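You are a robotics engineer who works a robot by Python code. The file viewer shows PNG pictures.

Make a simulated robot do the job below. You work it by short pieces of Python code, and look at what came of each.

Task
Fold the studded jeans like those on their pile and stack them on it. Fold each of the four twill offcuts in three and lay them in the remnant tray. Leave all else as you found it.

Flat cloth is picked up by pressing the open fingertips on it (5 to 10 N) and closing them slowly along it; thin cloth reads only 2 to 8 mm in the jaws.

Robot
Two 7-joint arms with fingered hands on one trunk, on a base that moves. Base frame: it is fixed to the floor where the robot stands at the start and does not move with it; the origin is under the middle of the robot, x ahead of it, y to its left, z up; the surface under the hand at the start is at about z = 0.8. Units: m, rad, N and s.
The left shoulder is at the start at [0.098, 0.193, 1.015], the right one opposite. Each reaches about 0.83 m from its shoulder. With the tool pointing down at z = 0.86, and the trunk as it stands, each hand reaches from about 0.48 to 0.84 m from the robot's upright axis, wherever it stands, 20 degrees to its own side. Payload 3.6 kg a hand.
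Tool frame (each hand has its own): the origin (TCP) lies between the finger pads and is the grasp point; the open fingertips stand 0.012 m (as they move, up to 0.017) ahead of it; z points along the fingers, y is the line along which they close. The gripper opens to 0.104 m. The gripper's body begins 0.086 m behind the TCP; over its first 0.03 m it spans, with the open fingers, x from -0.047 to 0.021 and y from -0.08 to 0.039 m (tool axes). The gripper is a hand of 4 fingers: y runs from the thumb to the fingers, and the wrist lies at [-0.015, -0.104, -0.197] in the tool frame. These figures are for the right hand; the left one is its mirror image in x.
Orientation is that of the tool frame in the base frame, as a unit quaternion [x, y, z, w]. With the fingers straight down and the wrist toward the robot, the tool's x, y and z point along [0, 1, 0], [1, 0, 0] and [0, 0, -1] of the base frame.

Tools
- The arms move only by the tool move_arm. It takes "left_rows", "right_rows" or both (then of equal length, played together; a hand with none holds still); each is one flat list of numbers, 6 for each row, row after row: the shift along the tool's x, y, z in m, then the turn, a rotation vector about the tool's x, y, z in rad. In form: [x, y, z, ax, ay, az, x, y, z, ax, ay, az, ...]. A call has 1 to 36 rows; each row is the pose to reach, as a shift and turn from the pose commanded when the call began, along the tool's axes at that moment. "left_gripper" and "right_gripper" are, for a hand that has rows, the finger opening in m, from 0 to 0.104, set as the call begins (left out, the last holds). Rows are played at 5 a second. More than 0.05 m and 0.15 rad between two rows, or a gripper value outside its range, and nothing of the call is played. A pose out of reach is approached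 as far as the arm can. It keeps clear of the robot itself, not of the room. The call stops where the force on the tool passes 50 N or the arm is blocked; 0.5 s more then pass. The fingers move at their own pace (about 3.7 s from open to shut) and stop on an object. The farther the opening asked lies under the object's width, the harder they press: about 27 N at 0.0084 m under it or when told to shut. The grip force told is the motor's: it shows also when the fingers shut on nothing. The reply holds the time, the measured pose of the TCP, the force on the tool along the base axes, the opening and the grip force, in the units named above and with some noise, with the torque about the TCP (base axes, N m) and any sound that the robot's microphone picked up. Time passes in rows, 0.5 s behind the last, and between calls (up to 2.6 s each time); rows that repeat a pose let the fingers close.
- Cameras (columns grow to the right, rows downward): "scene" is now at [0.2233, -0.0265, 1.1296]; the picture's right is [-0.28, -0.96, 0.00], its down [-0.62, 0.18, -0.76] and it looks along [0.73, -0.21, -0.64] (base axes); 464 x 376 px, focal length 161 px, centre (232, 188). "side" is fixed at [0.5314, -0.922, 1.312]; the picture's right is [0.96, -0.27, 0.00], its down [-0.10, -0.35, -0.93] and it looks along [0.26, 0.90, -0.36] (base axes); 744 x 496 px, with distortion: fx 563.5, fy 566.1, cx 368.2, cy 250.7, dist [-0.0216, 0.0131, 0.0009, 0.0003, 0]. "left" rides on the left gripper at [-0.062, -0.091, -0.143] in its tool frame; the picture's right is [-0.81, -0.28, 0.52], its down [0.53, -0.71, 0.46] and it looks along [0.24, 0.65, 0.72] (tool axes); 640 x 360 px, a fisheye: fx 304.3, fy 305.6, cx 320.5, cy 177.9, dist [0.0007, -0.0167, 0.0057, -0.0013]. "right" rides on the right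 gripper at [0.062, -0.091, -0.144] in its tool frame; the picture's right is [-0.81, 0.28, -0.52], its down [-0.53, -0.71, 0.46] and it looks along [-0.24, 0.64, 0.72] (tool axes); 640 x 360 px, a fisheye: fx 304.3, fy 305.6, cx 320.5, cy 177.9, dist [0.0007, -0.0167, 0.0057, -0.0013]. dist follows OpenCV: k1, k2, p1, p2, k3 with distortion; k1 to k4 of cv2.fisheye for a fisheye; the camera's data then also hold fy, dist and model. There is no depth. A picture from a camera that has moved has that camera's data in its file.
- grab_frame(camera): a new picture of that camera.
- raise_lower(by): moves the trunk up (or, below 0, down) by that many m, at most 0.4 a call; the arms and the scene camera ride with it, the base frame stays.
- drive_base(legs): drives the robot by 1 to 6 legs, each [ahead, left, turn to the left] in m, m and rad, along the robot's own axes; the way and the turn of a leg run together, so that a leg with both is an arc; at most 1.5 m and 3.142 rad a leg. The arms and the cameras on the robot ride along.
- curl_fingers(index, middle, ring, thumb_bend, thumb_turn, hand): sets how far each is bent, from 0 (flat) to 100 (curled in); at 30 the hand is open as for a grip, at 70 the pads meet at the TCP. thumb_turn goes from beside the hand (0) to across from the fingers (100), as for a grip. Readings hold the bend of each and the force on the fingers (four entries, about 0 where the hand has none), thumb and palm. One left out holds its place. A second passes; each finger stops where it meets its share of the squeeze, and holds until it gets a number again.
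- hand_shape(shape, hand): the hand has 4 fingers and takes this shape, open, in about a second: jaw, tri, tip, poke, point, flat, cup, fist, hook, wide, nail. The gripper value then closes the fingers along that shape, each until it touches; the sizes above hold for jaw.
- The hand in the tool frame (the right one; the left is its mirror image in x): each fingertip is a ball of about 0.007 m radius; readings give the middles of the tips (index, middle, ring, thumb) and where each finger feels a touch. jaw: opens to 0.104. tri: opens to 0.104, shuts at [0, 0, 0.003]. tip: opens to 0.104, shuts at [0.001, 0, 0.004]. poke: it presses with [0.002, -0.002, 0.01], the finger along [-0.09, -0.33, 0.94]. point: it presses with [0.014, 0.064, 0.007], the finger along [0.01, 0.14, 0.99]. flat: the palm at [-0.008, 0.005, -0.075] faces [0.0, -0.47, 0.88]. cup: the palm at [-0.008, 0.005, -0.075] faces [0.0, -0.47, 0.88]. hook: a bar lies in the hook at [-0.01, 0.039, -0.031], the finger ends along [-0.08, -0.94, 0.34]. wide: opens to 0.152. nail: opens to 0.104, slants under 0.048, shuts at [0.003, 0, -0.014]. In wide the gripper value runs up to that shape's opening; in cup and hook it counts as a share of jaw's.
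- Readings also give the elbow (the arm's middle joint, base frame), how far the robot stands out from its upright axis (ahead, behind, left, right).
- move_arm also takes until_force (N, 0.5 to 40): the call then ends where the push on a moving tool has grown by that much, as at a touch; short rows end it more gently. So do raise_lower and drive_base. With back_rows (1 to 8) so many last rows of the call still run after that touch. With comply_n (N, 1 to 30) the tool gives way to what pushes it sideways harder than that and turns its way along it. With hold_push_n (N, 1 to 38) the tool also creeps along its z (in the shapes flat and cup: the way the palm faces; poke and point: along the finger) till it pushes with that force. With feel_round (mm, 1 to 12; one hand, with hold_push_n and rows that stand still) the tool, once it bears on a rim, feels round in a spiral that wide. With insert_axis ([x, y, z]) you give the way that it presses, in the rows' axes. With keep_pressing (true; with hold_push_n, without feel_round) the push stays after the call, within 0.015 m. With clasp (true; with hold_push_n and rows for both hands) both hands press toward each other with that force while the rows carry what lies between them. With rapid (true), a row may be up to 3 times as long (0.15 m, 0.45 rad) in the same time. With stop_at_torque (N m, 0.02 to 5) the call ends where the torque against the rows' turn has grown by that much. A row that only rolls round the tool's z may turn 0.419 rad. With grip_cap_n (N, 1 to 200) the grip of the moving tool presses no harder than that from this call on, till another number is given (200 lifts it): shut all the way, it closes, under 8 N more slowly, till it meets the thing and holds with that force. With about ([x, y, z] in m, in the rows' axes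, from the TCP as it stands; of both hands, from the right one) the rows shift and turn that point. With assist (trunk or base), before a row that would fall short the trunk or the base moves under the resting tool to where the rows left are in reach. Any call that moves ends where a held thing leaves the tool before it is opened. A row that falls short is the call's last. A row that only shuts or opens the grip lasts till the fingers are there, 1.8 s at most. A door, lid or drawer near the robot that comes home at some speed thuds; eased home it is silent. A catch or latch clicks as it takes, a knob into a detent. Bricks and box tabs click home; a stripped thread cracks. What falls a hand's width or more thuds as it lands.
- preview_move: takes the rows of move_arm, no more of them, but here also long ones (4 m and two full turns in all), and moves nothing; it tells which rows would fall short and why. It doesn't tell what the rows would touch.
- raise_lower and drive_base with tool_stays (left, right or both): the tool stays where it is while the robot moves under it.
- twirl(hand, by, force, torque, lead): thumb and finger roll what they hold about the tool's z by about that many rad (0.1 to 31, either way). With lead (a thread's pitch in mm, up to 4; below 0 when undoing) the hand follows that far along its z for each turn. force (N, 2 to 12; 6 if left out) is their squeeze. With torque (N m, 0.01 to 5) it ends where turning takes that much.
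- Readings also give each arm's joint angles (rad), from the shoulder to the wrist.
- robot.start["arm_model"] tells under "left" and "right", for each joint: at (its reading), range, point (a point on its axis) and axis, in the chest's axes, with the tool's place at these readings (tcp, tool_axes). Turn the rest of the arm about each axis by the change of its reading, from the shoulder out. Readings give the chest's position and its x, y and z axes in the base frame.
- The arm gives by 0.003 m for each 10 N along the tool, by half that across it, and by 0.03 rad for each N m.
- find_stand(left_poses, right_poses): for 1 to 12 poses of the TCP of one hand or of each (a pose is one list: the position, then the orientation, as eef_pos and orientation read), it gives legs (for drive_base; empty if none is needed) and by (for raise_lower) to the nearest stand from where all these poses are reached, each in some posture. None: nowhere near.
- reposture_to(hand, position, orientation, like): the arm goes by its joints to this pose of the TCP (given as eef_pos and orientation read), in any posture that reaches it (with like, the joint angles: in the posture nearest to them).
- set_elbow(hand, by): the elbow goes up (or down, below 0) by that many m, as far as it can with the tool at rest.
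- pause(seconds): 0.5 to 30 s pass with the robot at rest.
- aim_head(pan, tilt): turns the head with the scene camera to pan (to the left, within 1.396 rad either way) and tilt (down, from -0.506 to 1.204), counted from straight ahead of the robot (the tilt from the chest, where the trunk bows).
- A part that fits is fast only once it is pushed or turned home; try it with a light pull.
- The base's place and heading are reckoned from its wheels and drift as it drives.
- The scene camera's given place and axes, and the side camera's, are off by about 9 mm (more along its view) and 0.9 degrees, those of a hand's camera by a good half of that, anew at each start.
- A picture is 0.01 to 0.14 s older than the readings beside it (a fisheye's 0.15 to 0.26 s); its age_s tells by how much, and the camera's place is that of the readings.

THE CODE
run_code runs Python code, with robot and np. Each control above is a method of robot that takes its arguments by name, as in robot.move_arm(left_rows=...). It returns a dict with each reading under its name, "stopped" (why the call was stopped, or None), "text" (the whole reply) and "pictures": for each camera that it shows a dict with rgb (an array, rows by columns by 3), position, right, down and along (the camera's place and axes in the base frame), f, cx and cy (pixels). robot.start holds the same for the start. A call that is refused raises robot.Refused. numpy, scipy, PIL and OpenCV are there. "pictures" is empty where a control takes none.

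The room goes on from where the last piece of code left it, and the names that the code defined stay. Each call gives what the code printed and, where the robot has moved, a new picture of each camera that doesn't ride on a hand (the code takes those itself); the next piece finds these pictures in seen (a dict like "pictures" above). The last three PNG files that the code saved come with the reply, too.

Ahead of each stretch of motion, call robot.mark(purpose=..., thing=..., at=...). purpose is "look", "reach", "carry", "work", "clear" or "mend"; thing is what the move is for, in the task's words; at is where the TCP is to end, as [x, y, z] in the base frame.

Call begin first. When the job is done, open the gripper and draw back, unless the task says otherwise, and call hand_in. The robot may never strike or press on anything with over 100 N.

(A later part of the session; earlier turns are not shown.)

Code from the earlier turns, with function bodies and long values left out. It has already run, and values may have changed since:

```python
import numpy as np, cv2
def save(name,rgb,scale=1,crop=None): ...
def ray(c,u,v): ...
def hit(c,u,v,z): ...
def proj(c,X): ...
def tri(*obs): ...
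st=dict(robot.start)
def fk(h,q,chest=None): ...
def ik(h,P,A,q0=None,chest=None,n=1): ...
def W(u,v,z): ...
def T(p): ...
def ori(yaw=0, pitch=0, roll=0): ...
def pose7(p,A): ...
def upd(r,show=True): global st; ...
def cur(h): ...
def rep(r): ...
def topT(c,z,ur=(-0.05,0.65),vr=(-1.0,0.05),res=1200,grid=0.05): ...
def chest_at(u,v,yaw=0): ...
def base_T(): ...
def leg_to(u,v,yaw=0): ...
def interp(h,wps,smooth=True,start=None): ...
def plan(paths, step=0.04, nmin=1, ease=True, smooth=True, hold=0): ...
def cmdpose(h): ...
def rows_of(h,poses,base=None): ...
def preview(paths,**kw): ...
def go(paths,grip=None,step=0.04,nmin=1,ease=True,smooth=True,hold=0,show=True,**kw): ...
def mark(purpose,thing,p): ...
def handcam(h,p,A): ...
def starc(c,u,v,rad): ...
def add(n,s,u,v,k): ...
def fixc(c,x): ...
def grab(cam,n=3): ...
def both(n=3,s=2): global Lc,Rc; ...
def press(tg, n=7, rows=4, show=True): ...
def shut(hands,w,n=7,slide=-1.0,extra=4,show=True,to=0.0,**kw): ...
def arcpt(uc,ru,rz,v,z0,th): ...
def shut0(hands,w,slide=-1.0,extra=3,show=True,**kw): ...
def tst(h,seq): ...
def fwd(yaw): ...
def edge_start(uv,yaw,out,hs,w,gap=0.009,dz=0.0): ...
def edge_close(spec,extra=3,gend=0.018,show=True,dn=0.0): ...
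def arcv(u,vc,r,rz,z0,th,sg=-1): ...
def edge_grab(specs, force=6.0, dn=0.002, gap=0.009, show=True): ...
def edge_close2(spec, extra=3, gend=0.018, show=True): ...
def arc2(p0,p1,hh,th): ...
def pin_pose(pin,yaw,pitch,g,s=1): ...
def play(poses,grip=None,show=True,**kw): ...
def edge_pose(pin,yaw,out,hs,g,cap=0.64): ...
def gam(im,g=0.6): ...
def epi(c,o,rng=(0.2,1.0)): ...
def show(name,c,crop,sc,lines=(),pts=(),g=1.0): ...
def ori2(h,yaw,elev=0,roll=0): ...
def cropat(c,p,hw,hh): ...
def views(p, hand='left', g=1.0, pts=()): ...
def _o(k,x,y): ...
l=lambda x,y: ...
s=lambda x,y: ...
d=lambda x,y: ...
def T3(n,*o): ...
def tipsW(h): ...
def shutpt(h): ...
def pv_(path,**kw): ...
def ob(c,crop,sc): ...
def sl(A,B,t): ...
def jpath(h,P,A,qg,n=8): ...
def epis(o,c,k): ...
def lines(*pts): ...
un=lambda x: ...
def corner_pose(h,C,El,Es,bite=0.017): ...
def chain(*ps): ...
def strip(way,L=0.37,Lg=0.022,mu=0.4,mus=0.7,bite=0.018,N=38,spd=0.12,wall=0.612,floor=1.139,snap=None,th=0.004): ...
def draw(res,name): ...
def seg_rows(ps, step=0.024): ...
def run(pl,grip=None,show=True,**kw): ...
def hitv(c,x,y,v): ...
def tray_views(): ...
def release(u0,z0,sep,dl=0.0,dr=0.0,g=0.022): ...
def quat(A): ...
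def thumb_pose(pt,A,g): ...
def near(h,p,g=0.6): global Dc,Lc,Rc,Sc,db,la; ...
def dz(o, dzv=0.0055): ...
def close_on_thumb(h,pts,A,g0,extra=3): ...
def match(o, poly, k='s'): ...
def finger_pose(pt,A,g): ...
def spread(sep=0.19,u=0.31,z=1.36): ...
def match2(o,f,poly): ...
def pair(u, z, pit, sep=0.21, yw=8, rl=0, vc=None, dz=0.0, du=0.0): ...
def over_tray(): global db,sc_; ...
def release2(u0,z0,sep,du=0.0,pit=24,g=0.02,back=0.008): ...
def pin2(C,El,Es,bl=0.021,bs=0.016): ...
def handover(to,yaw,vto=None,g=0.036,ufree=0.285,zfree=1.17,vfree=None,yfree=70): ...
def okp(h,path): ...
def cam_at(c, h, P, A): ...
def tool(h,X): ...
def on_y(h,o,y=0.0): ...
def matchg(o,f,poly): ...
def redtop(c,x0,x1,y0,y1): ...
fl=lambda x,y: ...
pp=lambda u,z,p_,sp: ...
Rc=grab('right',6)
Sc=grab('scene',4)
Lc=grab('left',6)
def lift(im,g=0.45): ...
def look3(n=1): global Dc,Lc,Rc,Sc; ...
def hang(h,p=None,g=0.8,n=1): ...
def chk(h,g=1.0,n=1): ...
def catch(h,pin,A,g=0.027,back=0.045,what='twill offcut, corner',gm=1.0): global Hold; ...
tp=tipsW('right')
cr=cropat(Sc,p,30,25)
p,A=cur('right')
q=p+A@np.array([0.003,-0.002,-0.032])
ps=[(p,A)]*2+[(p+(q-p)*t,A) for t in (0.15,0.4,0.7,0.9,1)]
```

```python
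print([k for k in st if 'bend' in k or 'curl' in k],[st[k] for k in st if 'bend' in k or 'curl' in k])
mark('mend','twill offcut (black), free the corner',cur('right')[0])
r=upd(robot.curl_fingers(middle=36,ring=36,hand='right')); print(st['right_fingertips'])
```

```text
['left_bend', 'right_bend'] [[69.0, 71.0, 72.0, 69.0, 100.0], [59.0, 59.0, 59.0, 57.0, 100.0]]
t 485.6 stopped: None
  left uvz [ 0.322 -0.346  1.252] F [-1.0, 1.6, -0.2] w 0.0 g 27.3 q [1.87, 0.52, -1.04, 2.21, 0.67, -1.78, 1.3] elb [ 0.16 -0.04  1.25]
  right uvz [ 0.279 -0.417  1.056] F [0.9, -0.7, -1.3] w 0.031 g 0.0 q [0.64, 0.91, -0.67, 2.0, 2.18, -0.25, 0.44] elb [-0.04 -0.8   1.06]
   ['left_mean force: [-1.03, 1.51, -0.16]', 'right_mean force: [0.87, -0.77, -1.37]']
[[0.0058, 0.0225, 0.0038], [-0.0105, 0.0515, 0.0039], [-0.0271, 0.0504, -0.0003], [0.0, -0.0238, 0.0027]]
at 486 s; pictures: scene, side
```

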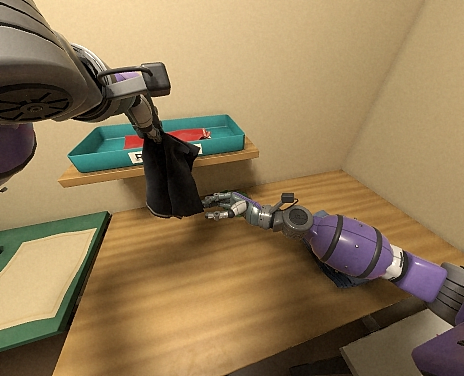

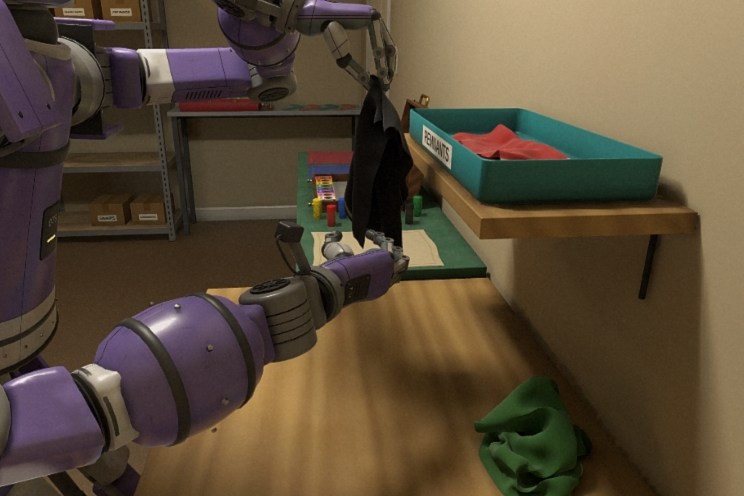

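```python
chk('right',0.5,2)
```

```text
at 488 s; pictures: a.png, b.png, c.png
```

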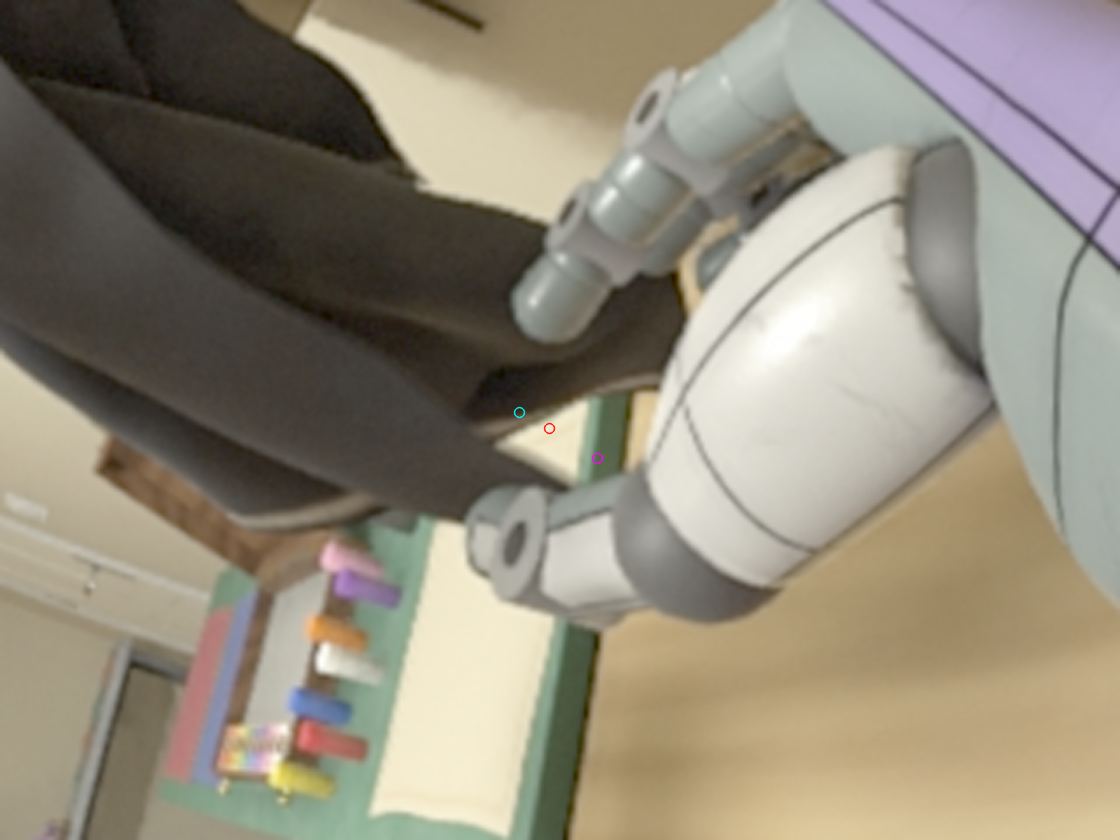

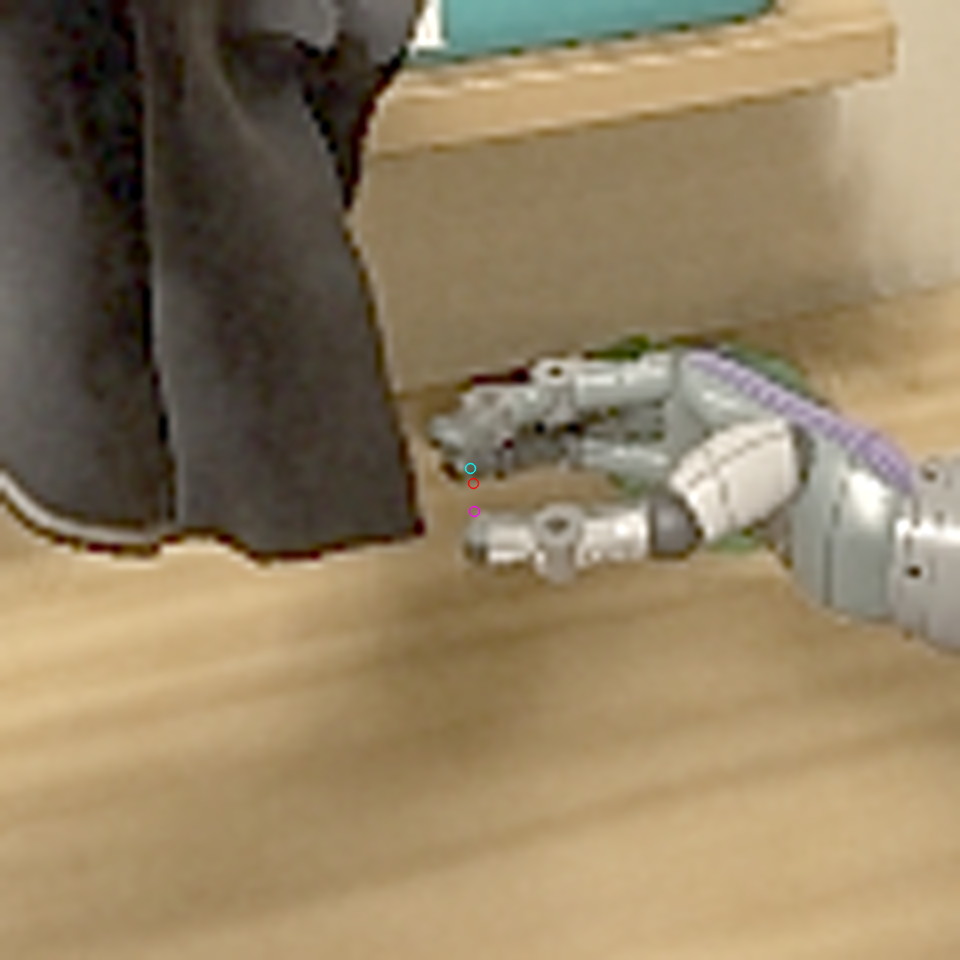

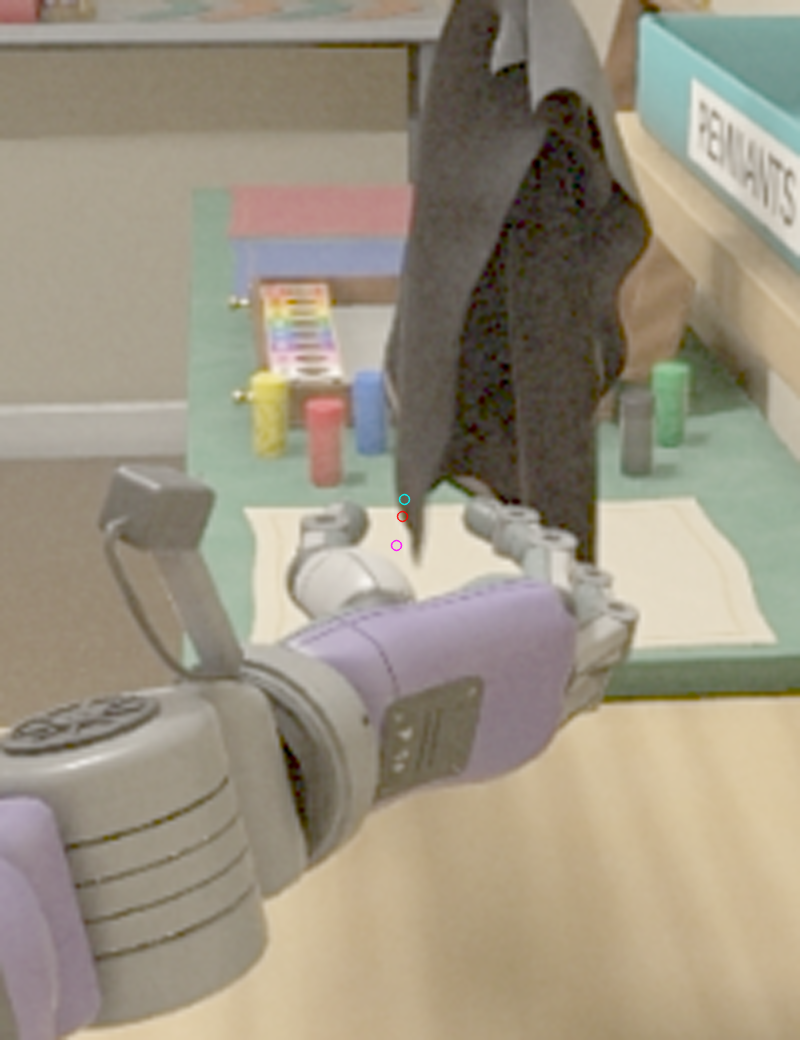

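```python
p,A=cur('right'); mark('mend','twill offcut (black), corner',p)
r=run({'right':[(p,A)]*2},grip={'right':0.028}); print(st['right_fingertips'])
```

```text
t 489.9 stopped: None
  left uvz [ 0.322 -0.346  1.252] F [-0.9, 1.5, -0.1] w 0.0 g 27.5 q [1.87, 0.52, -1.04, 2.21, 0.67, -1.78, 1.3] elb [ 0.16 -0.04  1.25]
  right uvz [ 0.279 -0.417  1.056] F [0.9, -0.8, -1.4] w 0.0272 g 0.1 q [0.64, 0.91, -0.67, 2.0, 2.18, -0.25, 0.44] elb [-0.04 -0.8   1.06]
   ['left_mean force: [-1.02, 1.53, -0.15]', 'right_mean force: [0.84, -0.76, -1.35]', "right joints allow a turn about the tool's z of: [2.967, -3.142]"]
[[0.0055, 0.0205, 0.0038], [-0.0107, 0.0214, 0.0023], [-0.0271, 0.0222, -0.0002], [0.0001, -0.0209, 0.0033]]
at 490 s; pictures: scene, side
```

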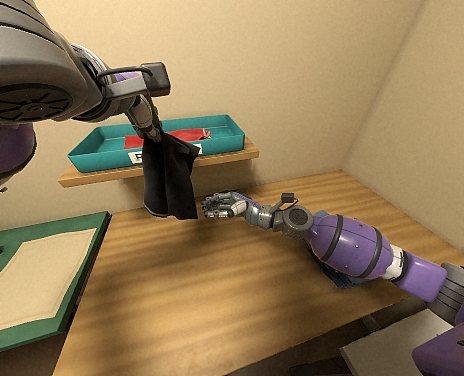

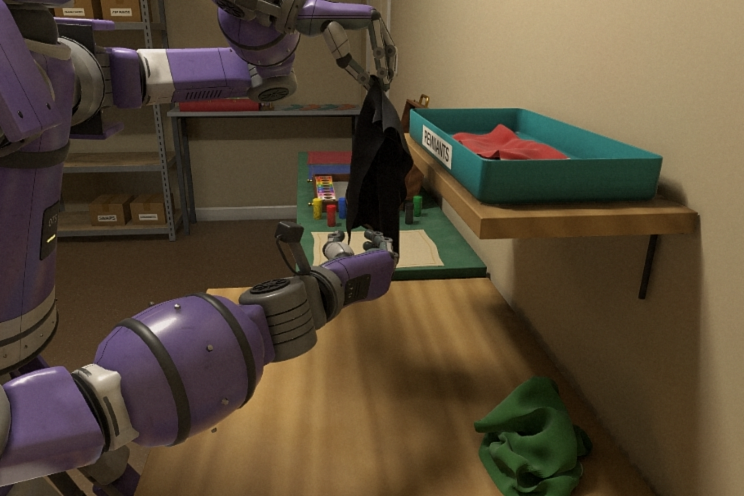

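```python
chk('right',0.5,2)
```

```text
at 490 s; pictures: a.png, b.png, c.png
```

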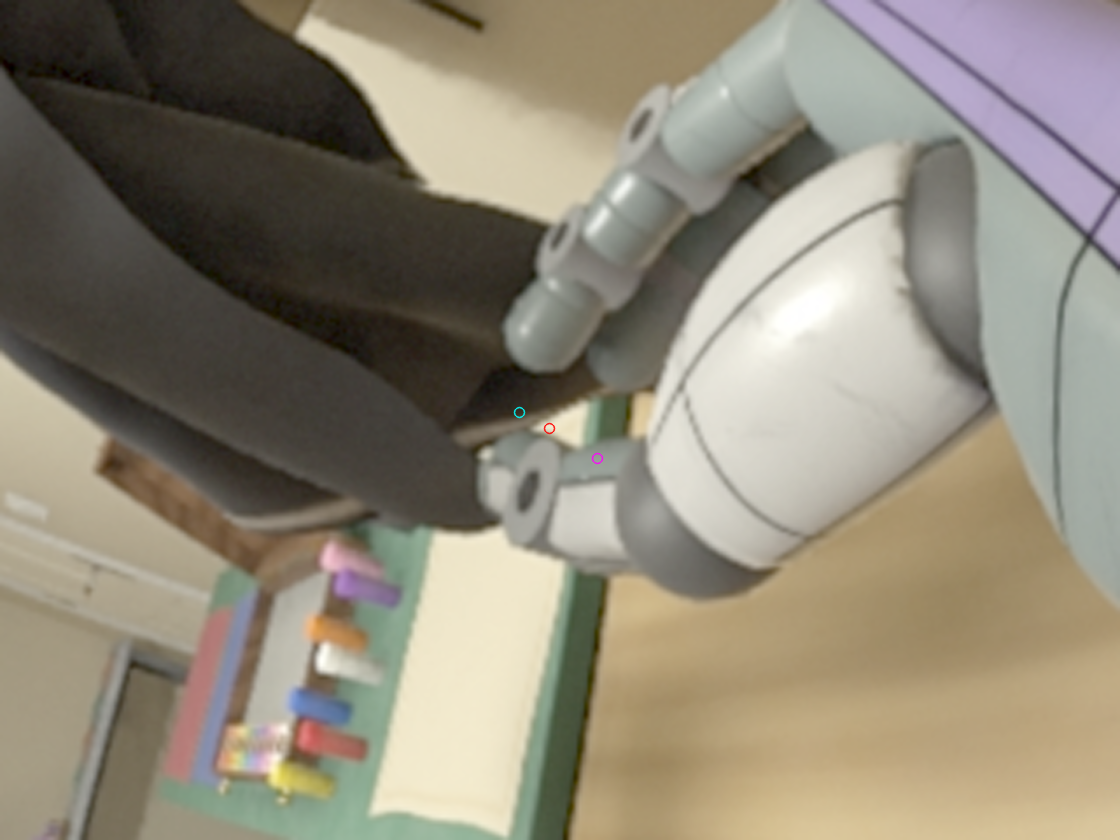

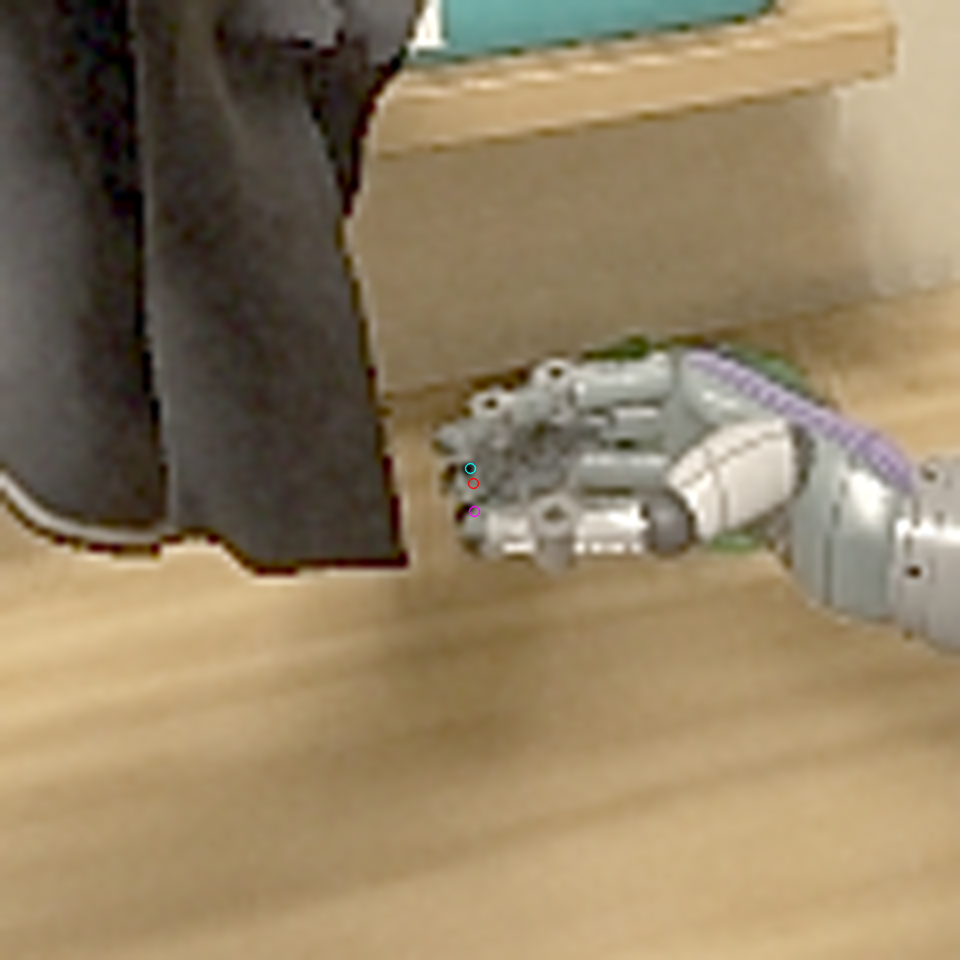

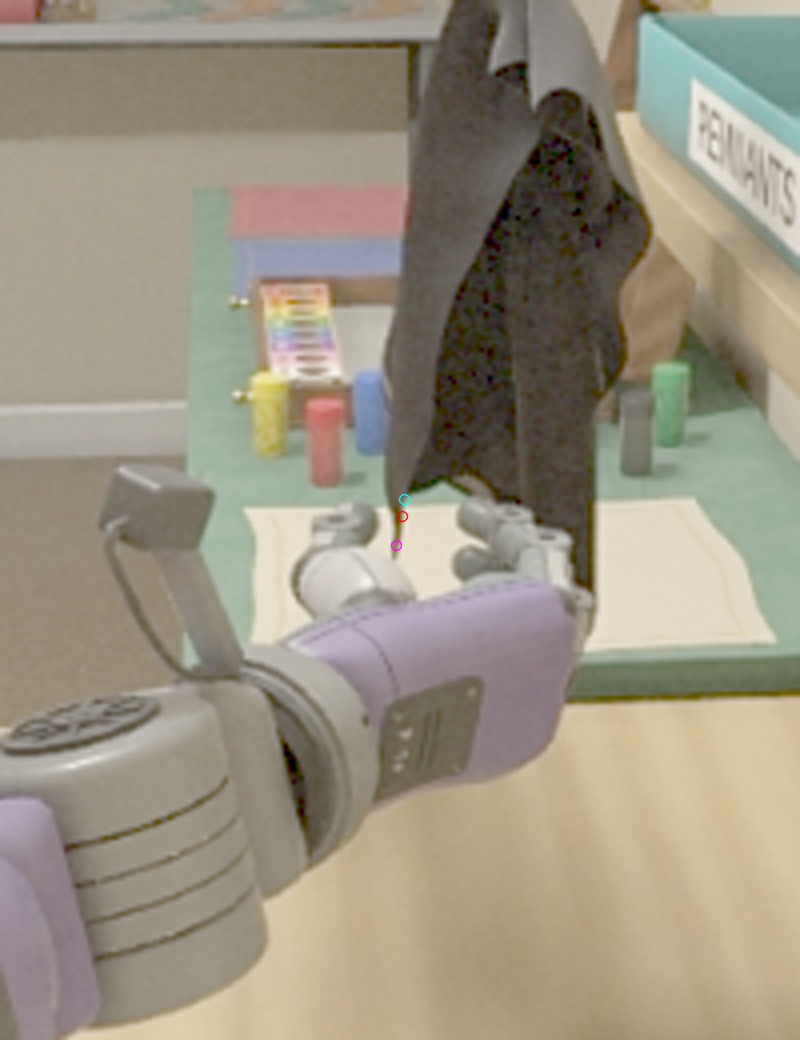

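```python
K2=T3('K2',s(407,565),d(394,560)); print(tool('right',K2).round(4))
Es=match(s(380,420),[(394,560),(405,500),(435,420),(440,330)],'d'); print(tool('right',Es).round(4))
Es=match(l(440,425),[(407,565),(380,420),(345,240)]); print(tool('right',Es).round(4))
p,A=cur('right'); k=tool('right',K2)
q=p+A@np.array([k[0]+0.023,k[1]+0.002,k[2]+0.022-0.0035]); print(T(q))
mark('mend','twill offcut (black), corner',q); go({'right':[(q,A)]},step=0.015,hold=1)
chk('right',0.5,2)
```

```text
K2 [ 0.277 -0.386  1.03 ] [0.001, 0.001]
[-0.0273  0.0038  0.0287]
[ 0.292 -0.388  1.081] 0.0 [434. 423.]
[0.0255 0.0102 0.0301]
[ 0.284 -0.387  1.067] 0.0 [389. 469.]
[0.0104 0.0046 0.0298]
[ 0.28208476 -0.36917454  1.05393467]
t 491.1 stopped: None
  left uvz [ 0.322 -0.346  1.252] F [-1.0, 1.6, -0.1] w 0.0 g 27.1 q [1.87, 0.52, -1.04, 2.21, 0.67, -1.78, 1.3] elb [ 0.16 -0.04  1.25]
  right uvz [ 0.282 -0.369  1.054] F [0.8, -1.6, -1.4] w 0.0278 g 0.0 q [0.86, 0.88, -0.97, 2.0, 2.06, -0.06, 0.58] elb [-0.   -0.79  1.07]
   ["right joints allow a turn about the tool's z of: [2.967, -3.142]"]
  err right [0.0003 0.0003 0.0004] 0.003
at 491 s; pictures: scene, side, a.png, b.png, c.png
```

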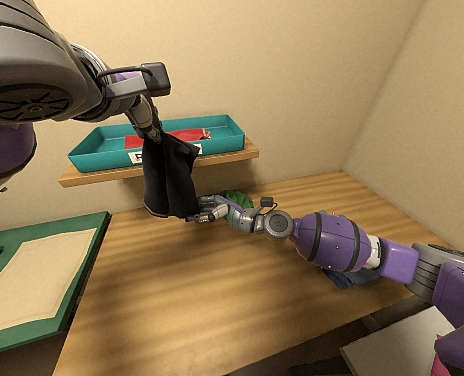

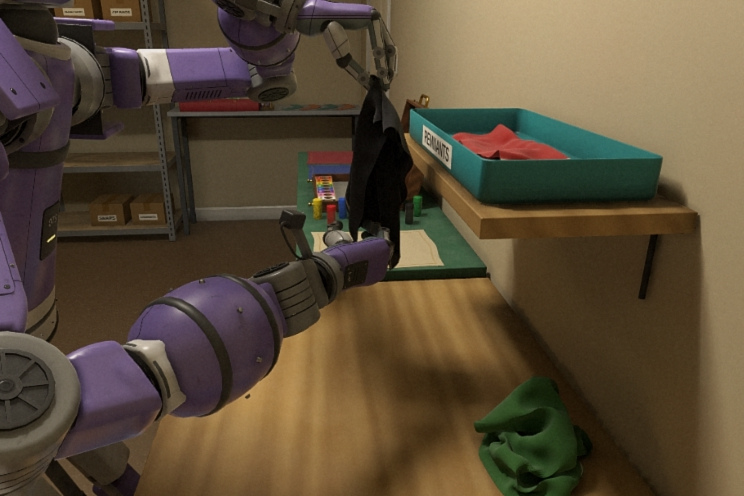

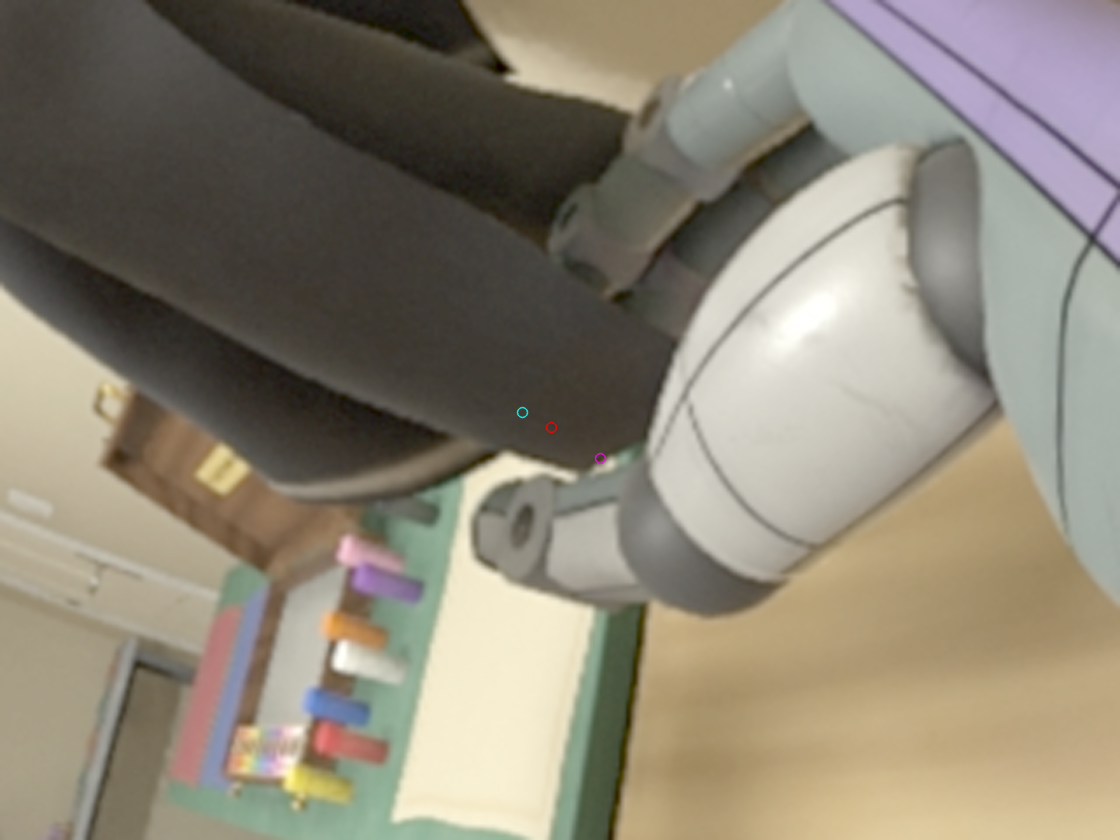

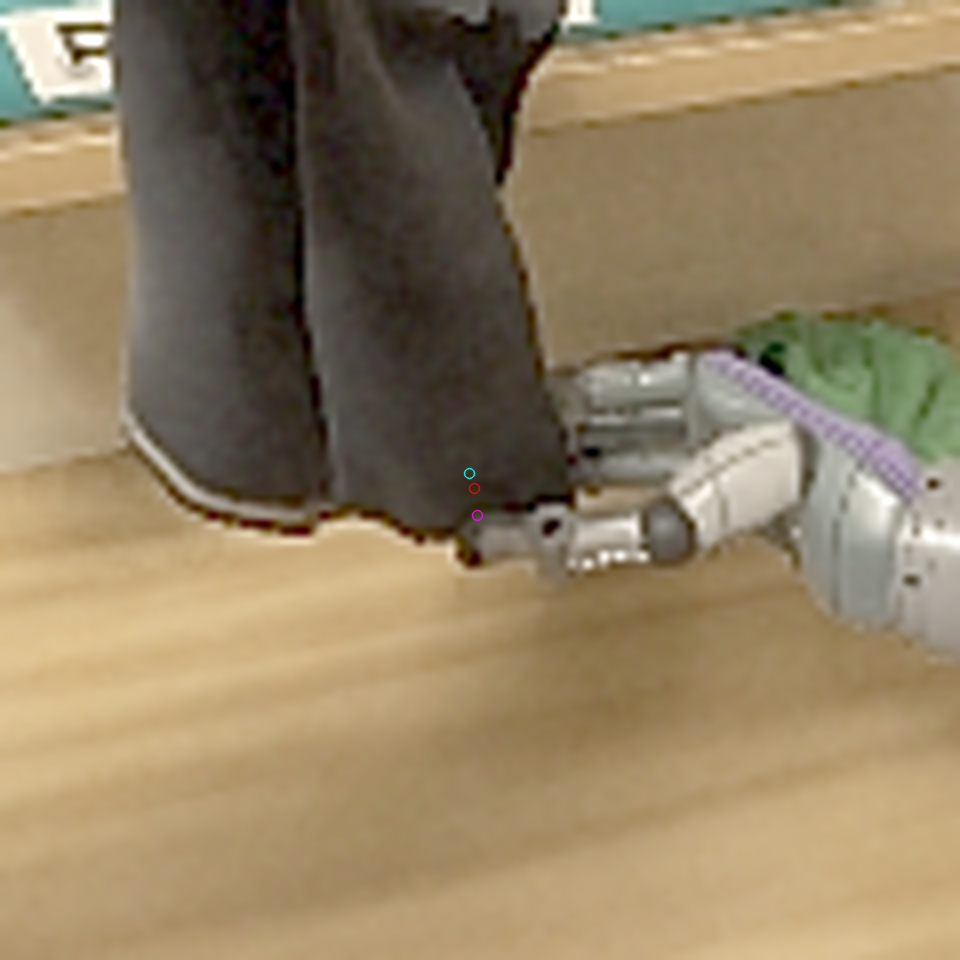

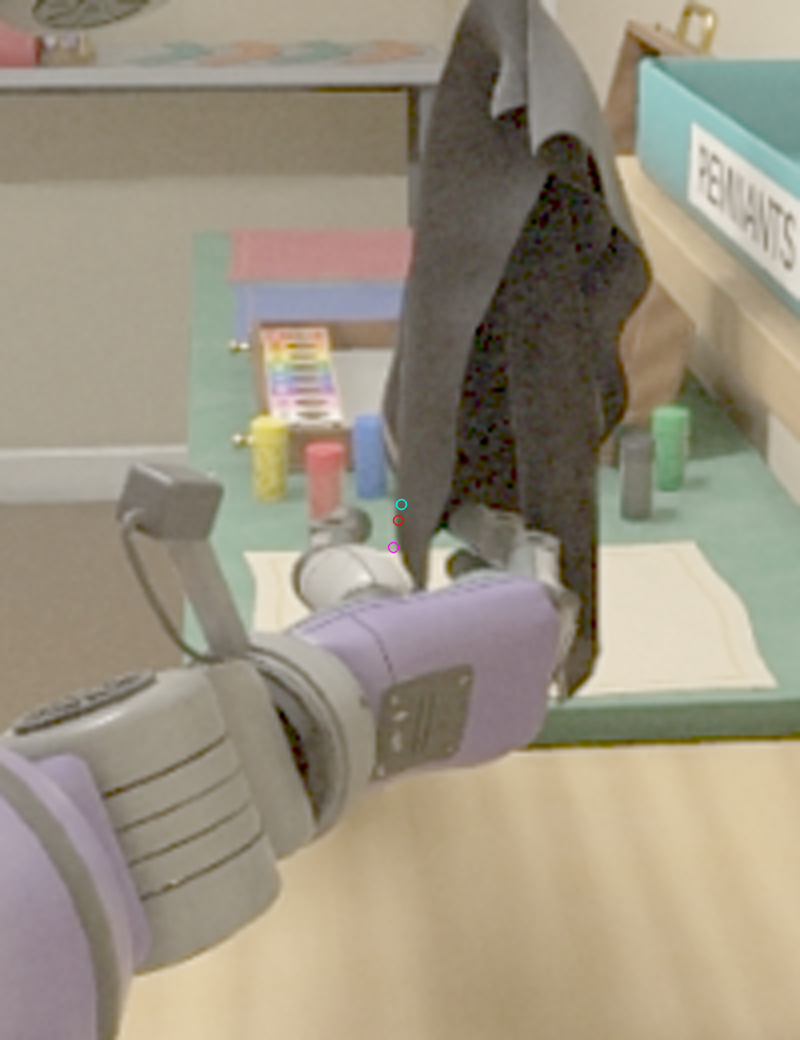

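```python
p,A=cur('right')
q=p+A@np.array([0.002,0.001,-0.002]); mark('reach','twill offcut (black), corner',q)
r=run({'right':[(q,A)]*7},grip={'right':0.0})
print(st['right_fingertips'])
look3(2); p,A=cur('right'); tp=tipsW('right')
show('a.png',Rc,(250,150,400,280),8,g=0.5,pts=tp); cr=cropat(Sc,p,30,25); show('b.png',Sc,cr,18,g=0.5,pts=tp)
```

```text
t 493.3 stopped: None
  left uvz [ 0.322 -0.346  1.252] F [-1.1, 1.5, -0.3] w 0.0 g 26.9 q [1.87, 0.52, -1.04, 2.21, 0.67, -1.78, 1.3] elb [ 0.16 -0.04  1.25]
  right uvz [ 0.283 -0.371  1.056] F [0.8, -1.2, -1.3] w 0.0 g 27.0 q [0.86, 0.88, -0.96, 2.0, 2.06, -0.07, 0.58] elb [-0.   -0.79  1.07]
   ['left_mean force: [-1.03, 1.58, -0.16]', 'right_mean force: [0.87, -1.17, -1.31]', "right joints allow a turn about the tool's z of: [2.967, -3.142]"]
[[0.0091, 0.003, 0.0042], [-0.0134, -0.0007, 0.0029], [-0.0275, -0.0001, 0.0003], [-0.0013, -0.0054, 0.0042]]
at 494 s; pictures: scene, side, a.png, b.png
```

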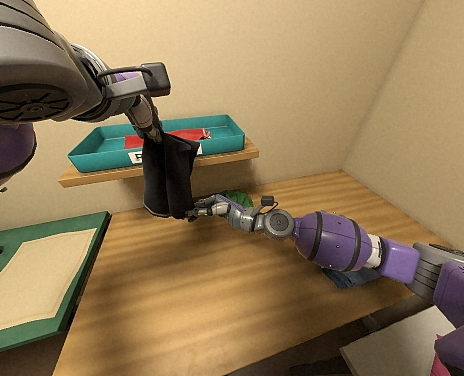

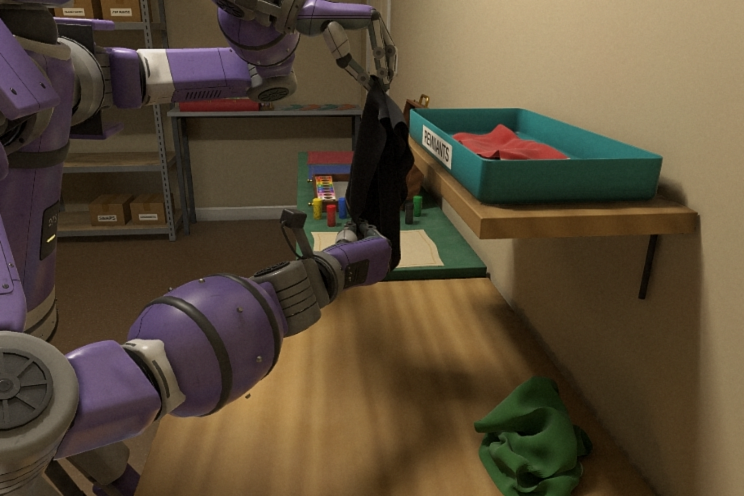

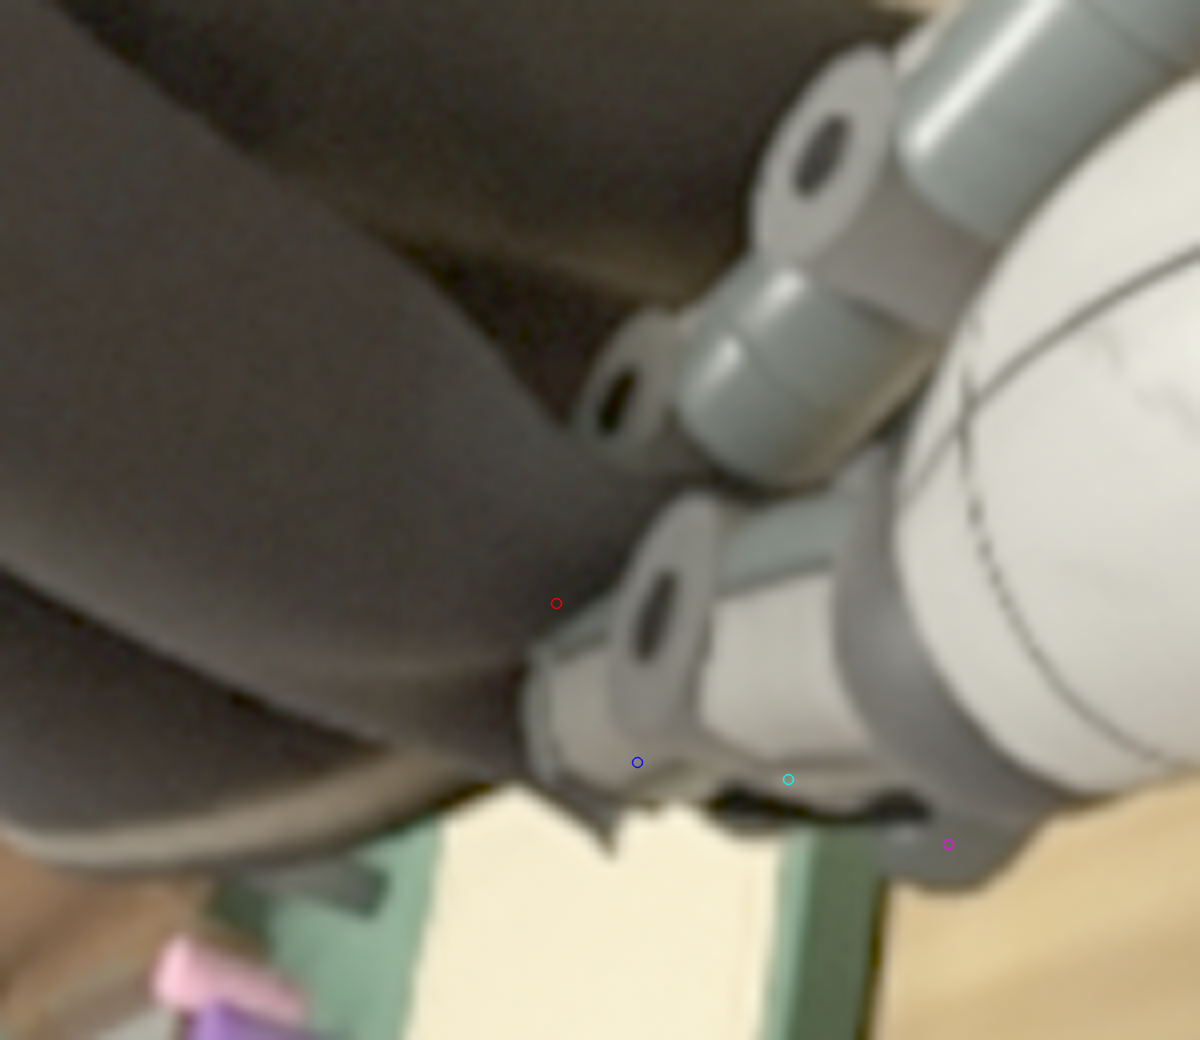

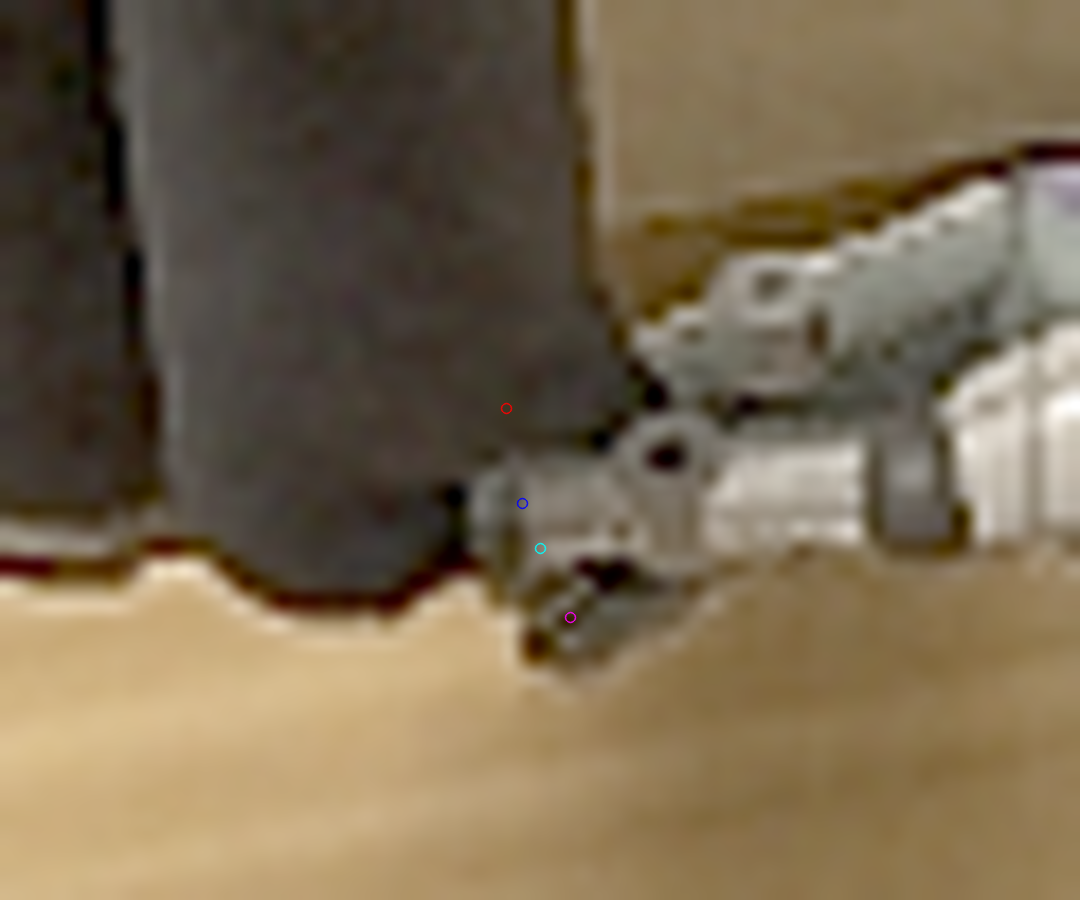

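```python
A0t=cur('right')[1]; A0f=cur('left')[1]; A1t=ori(60,28,8); A1f=ori(-50,42,-12); AL1=ori2('left',-82,-15,5)
path={'right':[(W(0.295,-0.43,1.16),sl(A0t,A1t,0.5)),(W(0.305,-0.40,1.30),A1t)],'left':[(W(0.30,-0.28,1.235),sl(A0f,A1f,0.5)),(W(0.288,-0.255,1.19),A1f)]}
n,t=pv_(path,step=0.035); print(n,t)
pl=plan(path,step=0.035); print(np.round([np.linalg.norm(a[0]-b[0]) for a,b in zip(pl['left'],pl['right'])],3))
if 'every row' in t:
    mark('carry','twill offcut (black), hand over',path['right'][-1][0]); go(path,step=0.035)
    look3(); save('a.png',gam(Lc['rgb'],0.55),2); save('b.png',gam(Rc['rgb'],0.55),2)
```

```text
16 every row is in reach
[0.197 0.19  0.184 0.18  0.177 0.174 0.172 0.168 0.164 0.161 0.16  0.162
 0.165 0.171 0.178 0.183]
t 498.3 stopped: None
  left uvz [ 0.288 -0.255  1.19 ] F [-1.3, 2.3, 1.2] w 0.0 g 26.9 q [1.24, 1.24, -0.74, 2.11, 2.07, -0.51, -0.42] elb [-0.02  0.11  1.19]
  right uvz [ 0.305 -0.4    1.3  ] F [-0.2, 0.5, -0.6] w 0.0 g 26.7 q [1.8, 0.75, -0.8, 1.82, 1.76, -1.11, 0.05] elb [ 0.12 -0.76  1.24]
   ["left joints allow a turn about the tool's z of: [3.142, 0.0]", "right joints allow a turn about the tool's z of: [3.491, -2.443]"]
  err right [ 0.0001 -0.     -0.0004] 0.003
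  err left [ 0.0004  0.0002 -0.0002] 0.006
at 499 s; pictures: scene, side, a.png, b.png
```

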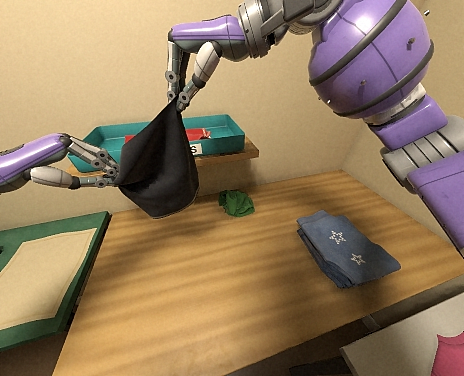

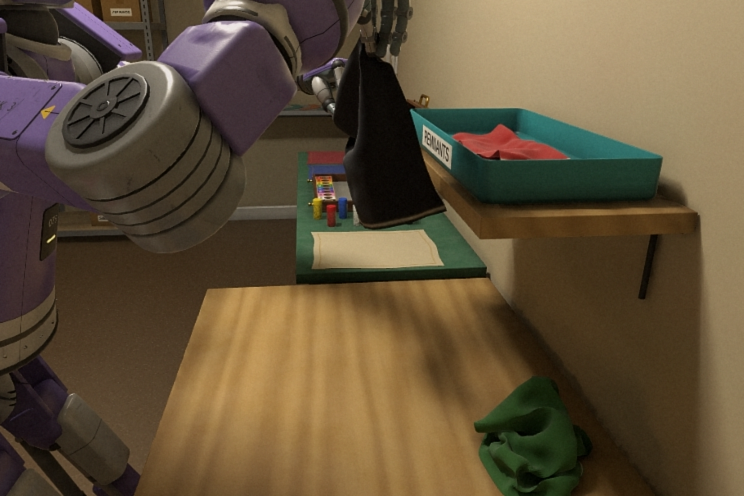

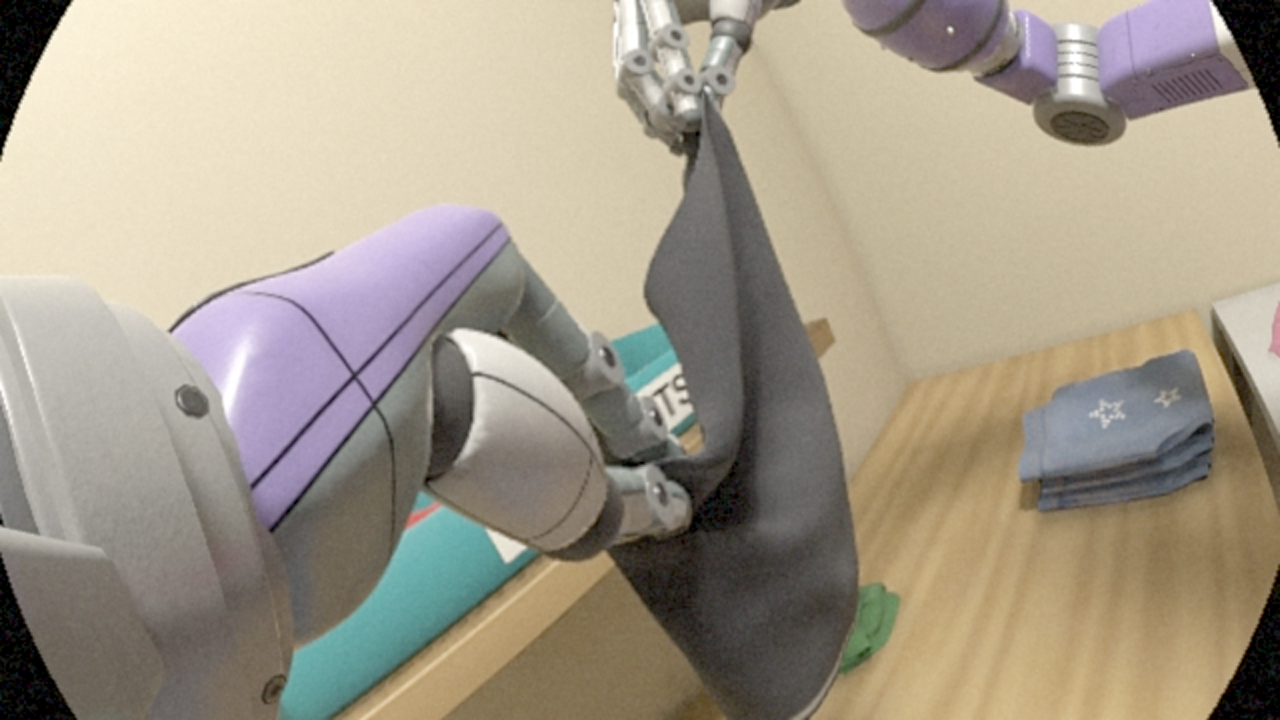

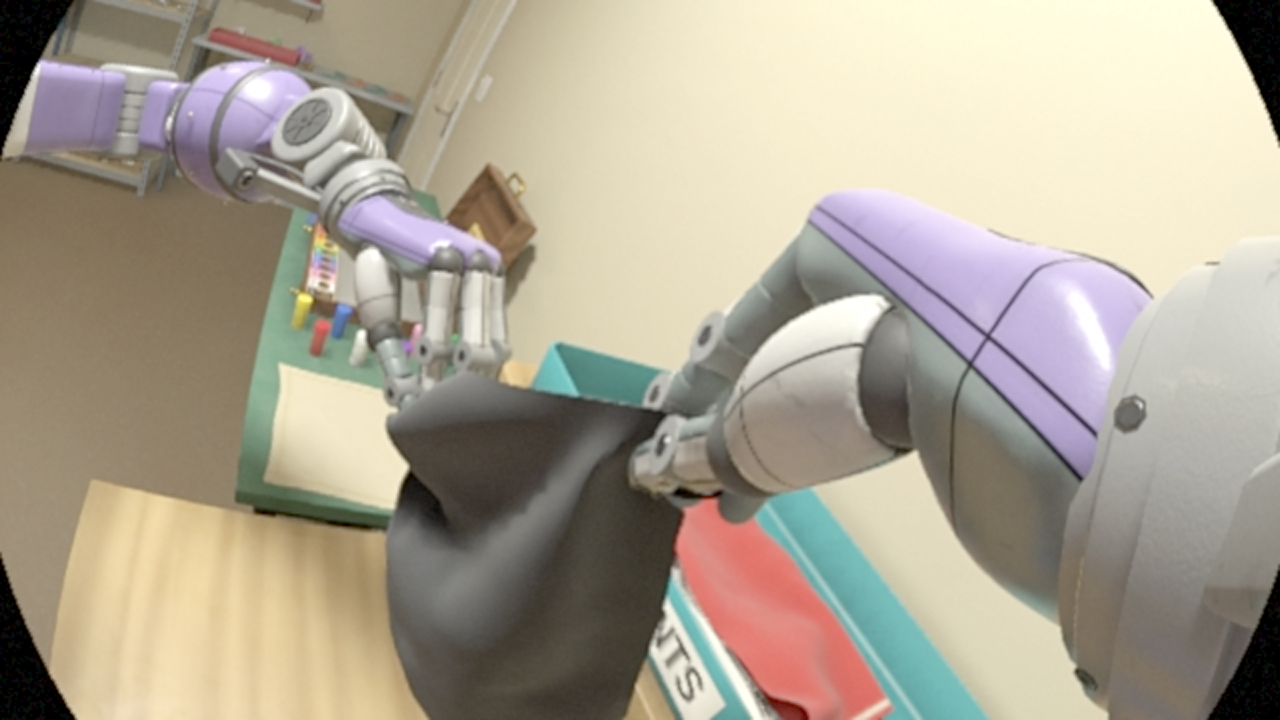

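```python
p,A=cur('left'); AL1=ori2('left',-82,-15,5)
path={'left':[(W(0.284,-0.24,1.187),A),(W(0.278,-0.225,1.155),sl(A,AL1,0.4)),(W(0.275,-0.25,1.09),AL1)]}
n,t=pv_(path,step=0.025); print(n,t)
if 'every row' in t:
    mark('clear','twill offcut (black)',W(0.275,-0.25,1.09))
    run({'left':[(p,A)]*3},grip={'left':0.032},show=False)
    go(path,step=0.025)
```

```text
18 every row is in reach
t 504.3 stopped: None
  left uvz [ 0.275 -0.25   1.09 ] F [-2.8, 3.8, 2.9] w 0.0326 g 0.1 q [0.92, 1.35, -0.95, 2.21, 2.52, 0.05, 0.02] elb [-0.06  0.12  1.18]
  right uvz [ 0.305 -0.4    1.3  ] F [0.1, -0.3, -0.4] w 0.0 g 26.4 q [1.79, 0.75, -0.8, 1.82, 1.76, -1.11, 0.05] elb [ 0.12 -0.76  1.24]
   ["left joints allow a turn about the tool's z of: [0.0, 0.0]"]
  err left [-0.0005  0.     -0.0002] 0.005
at 504 s; pictures: scene, side
```

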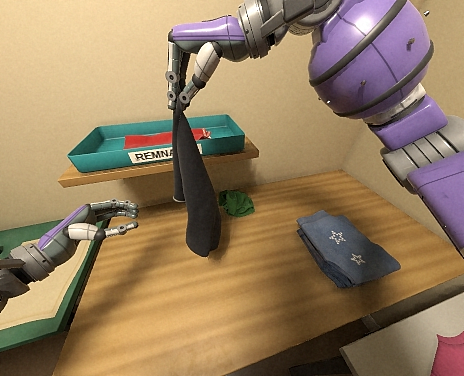

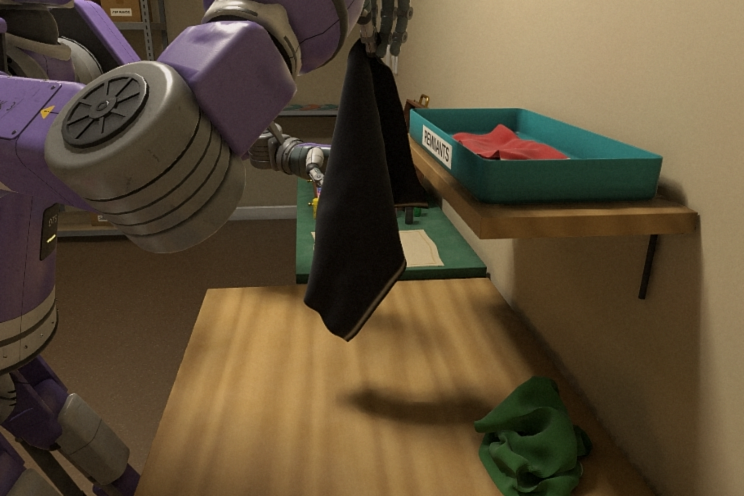

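```python
hang('right',g=0.5,n=3)
```

```text
at 506 s; pictures: a.png, b.png, c.png
```

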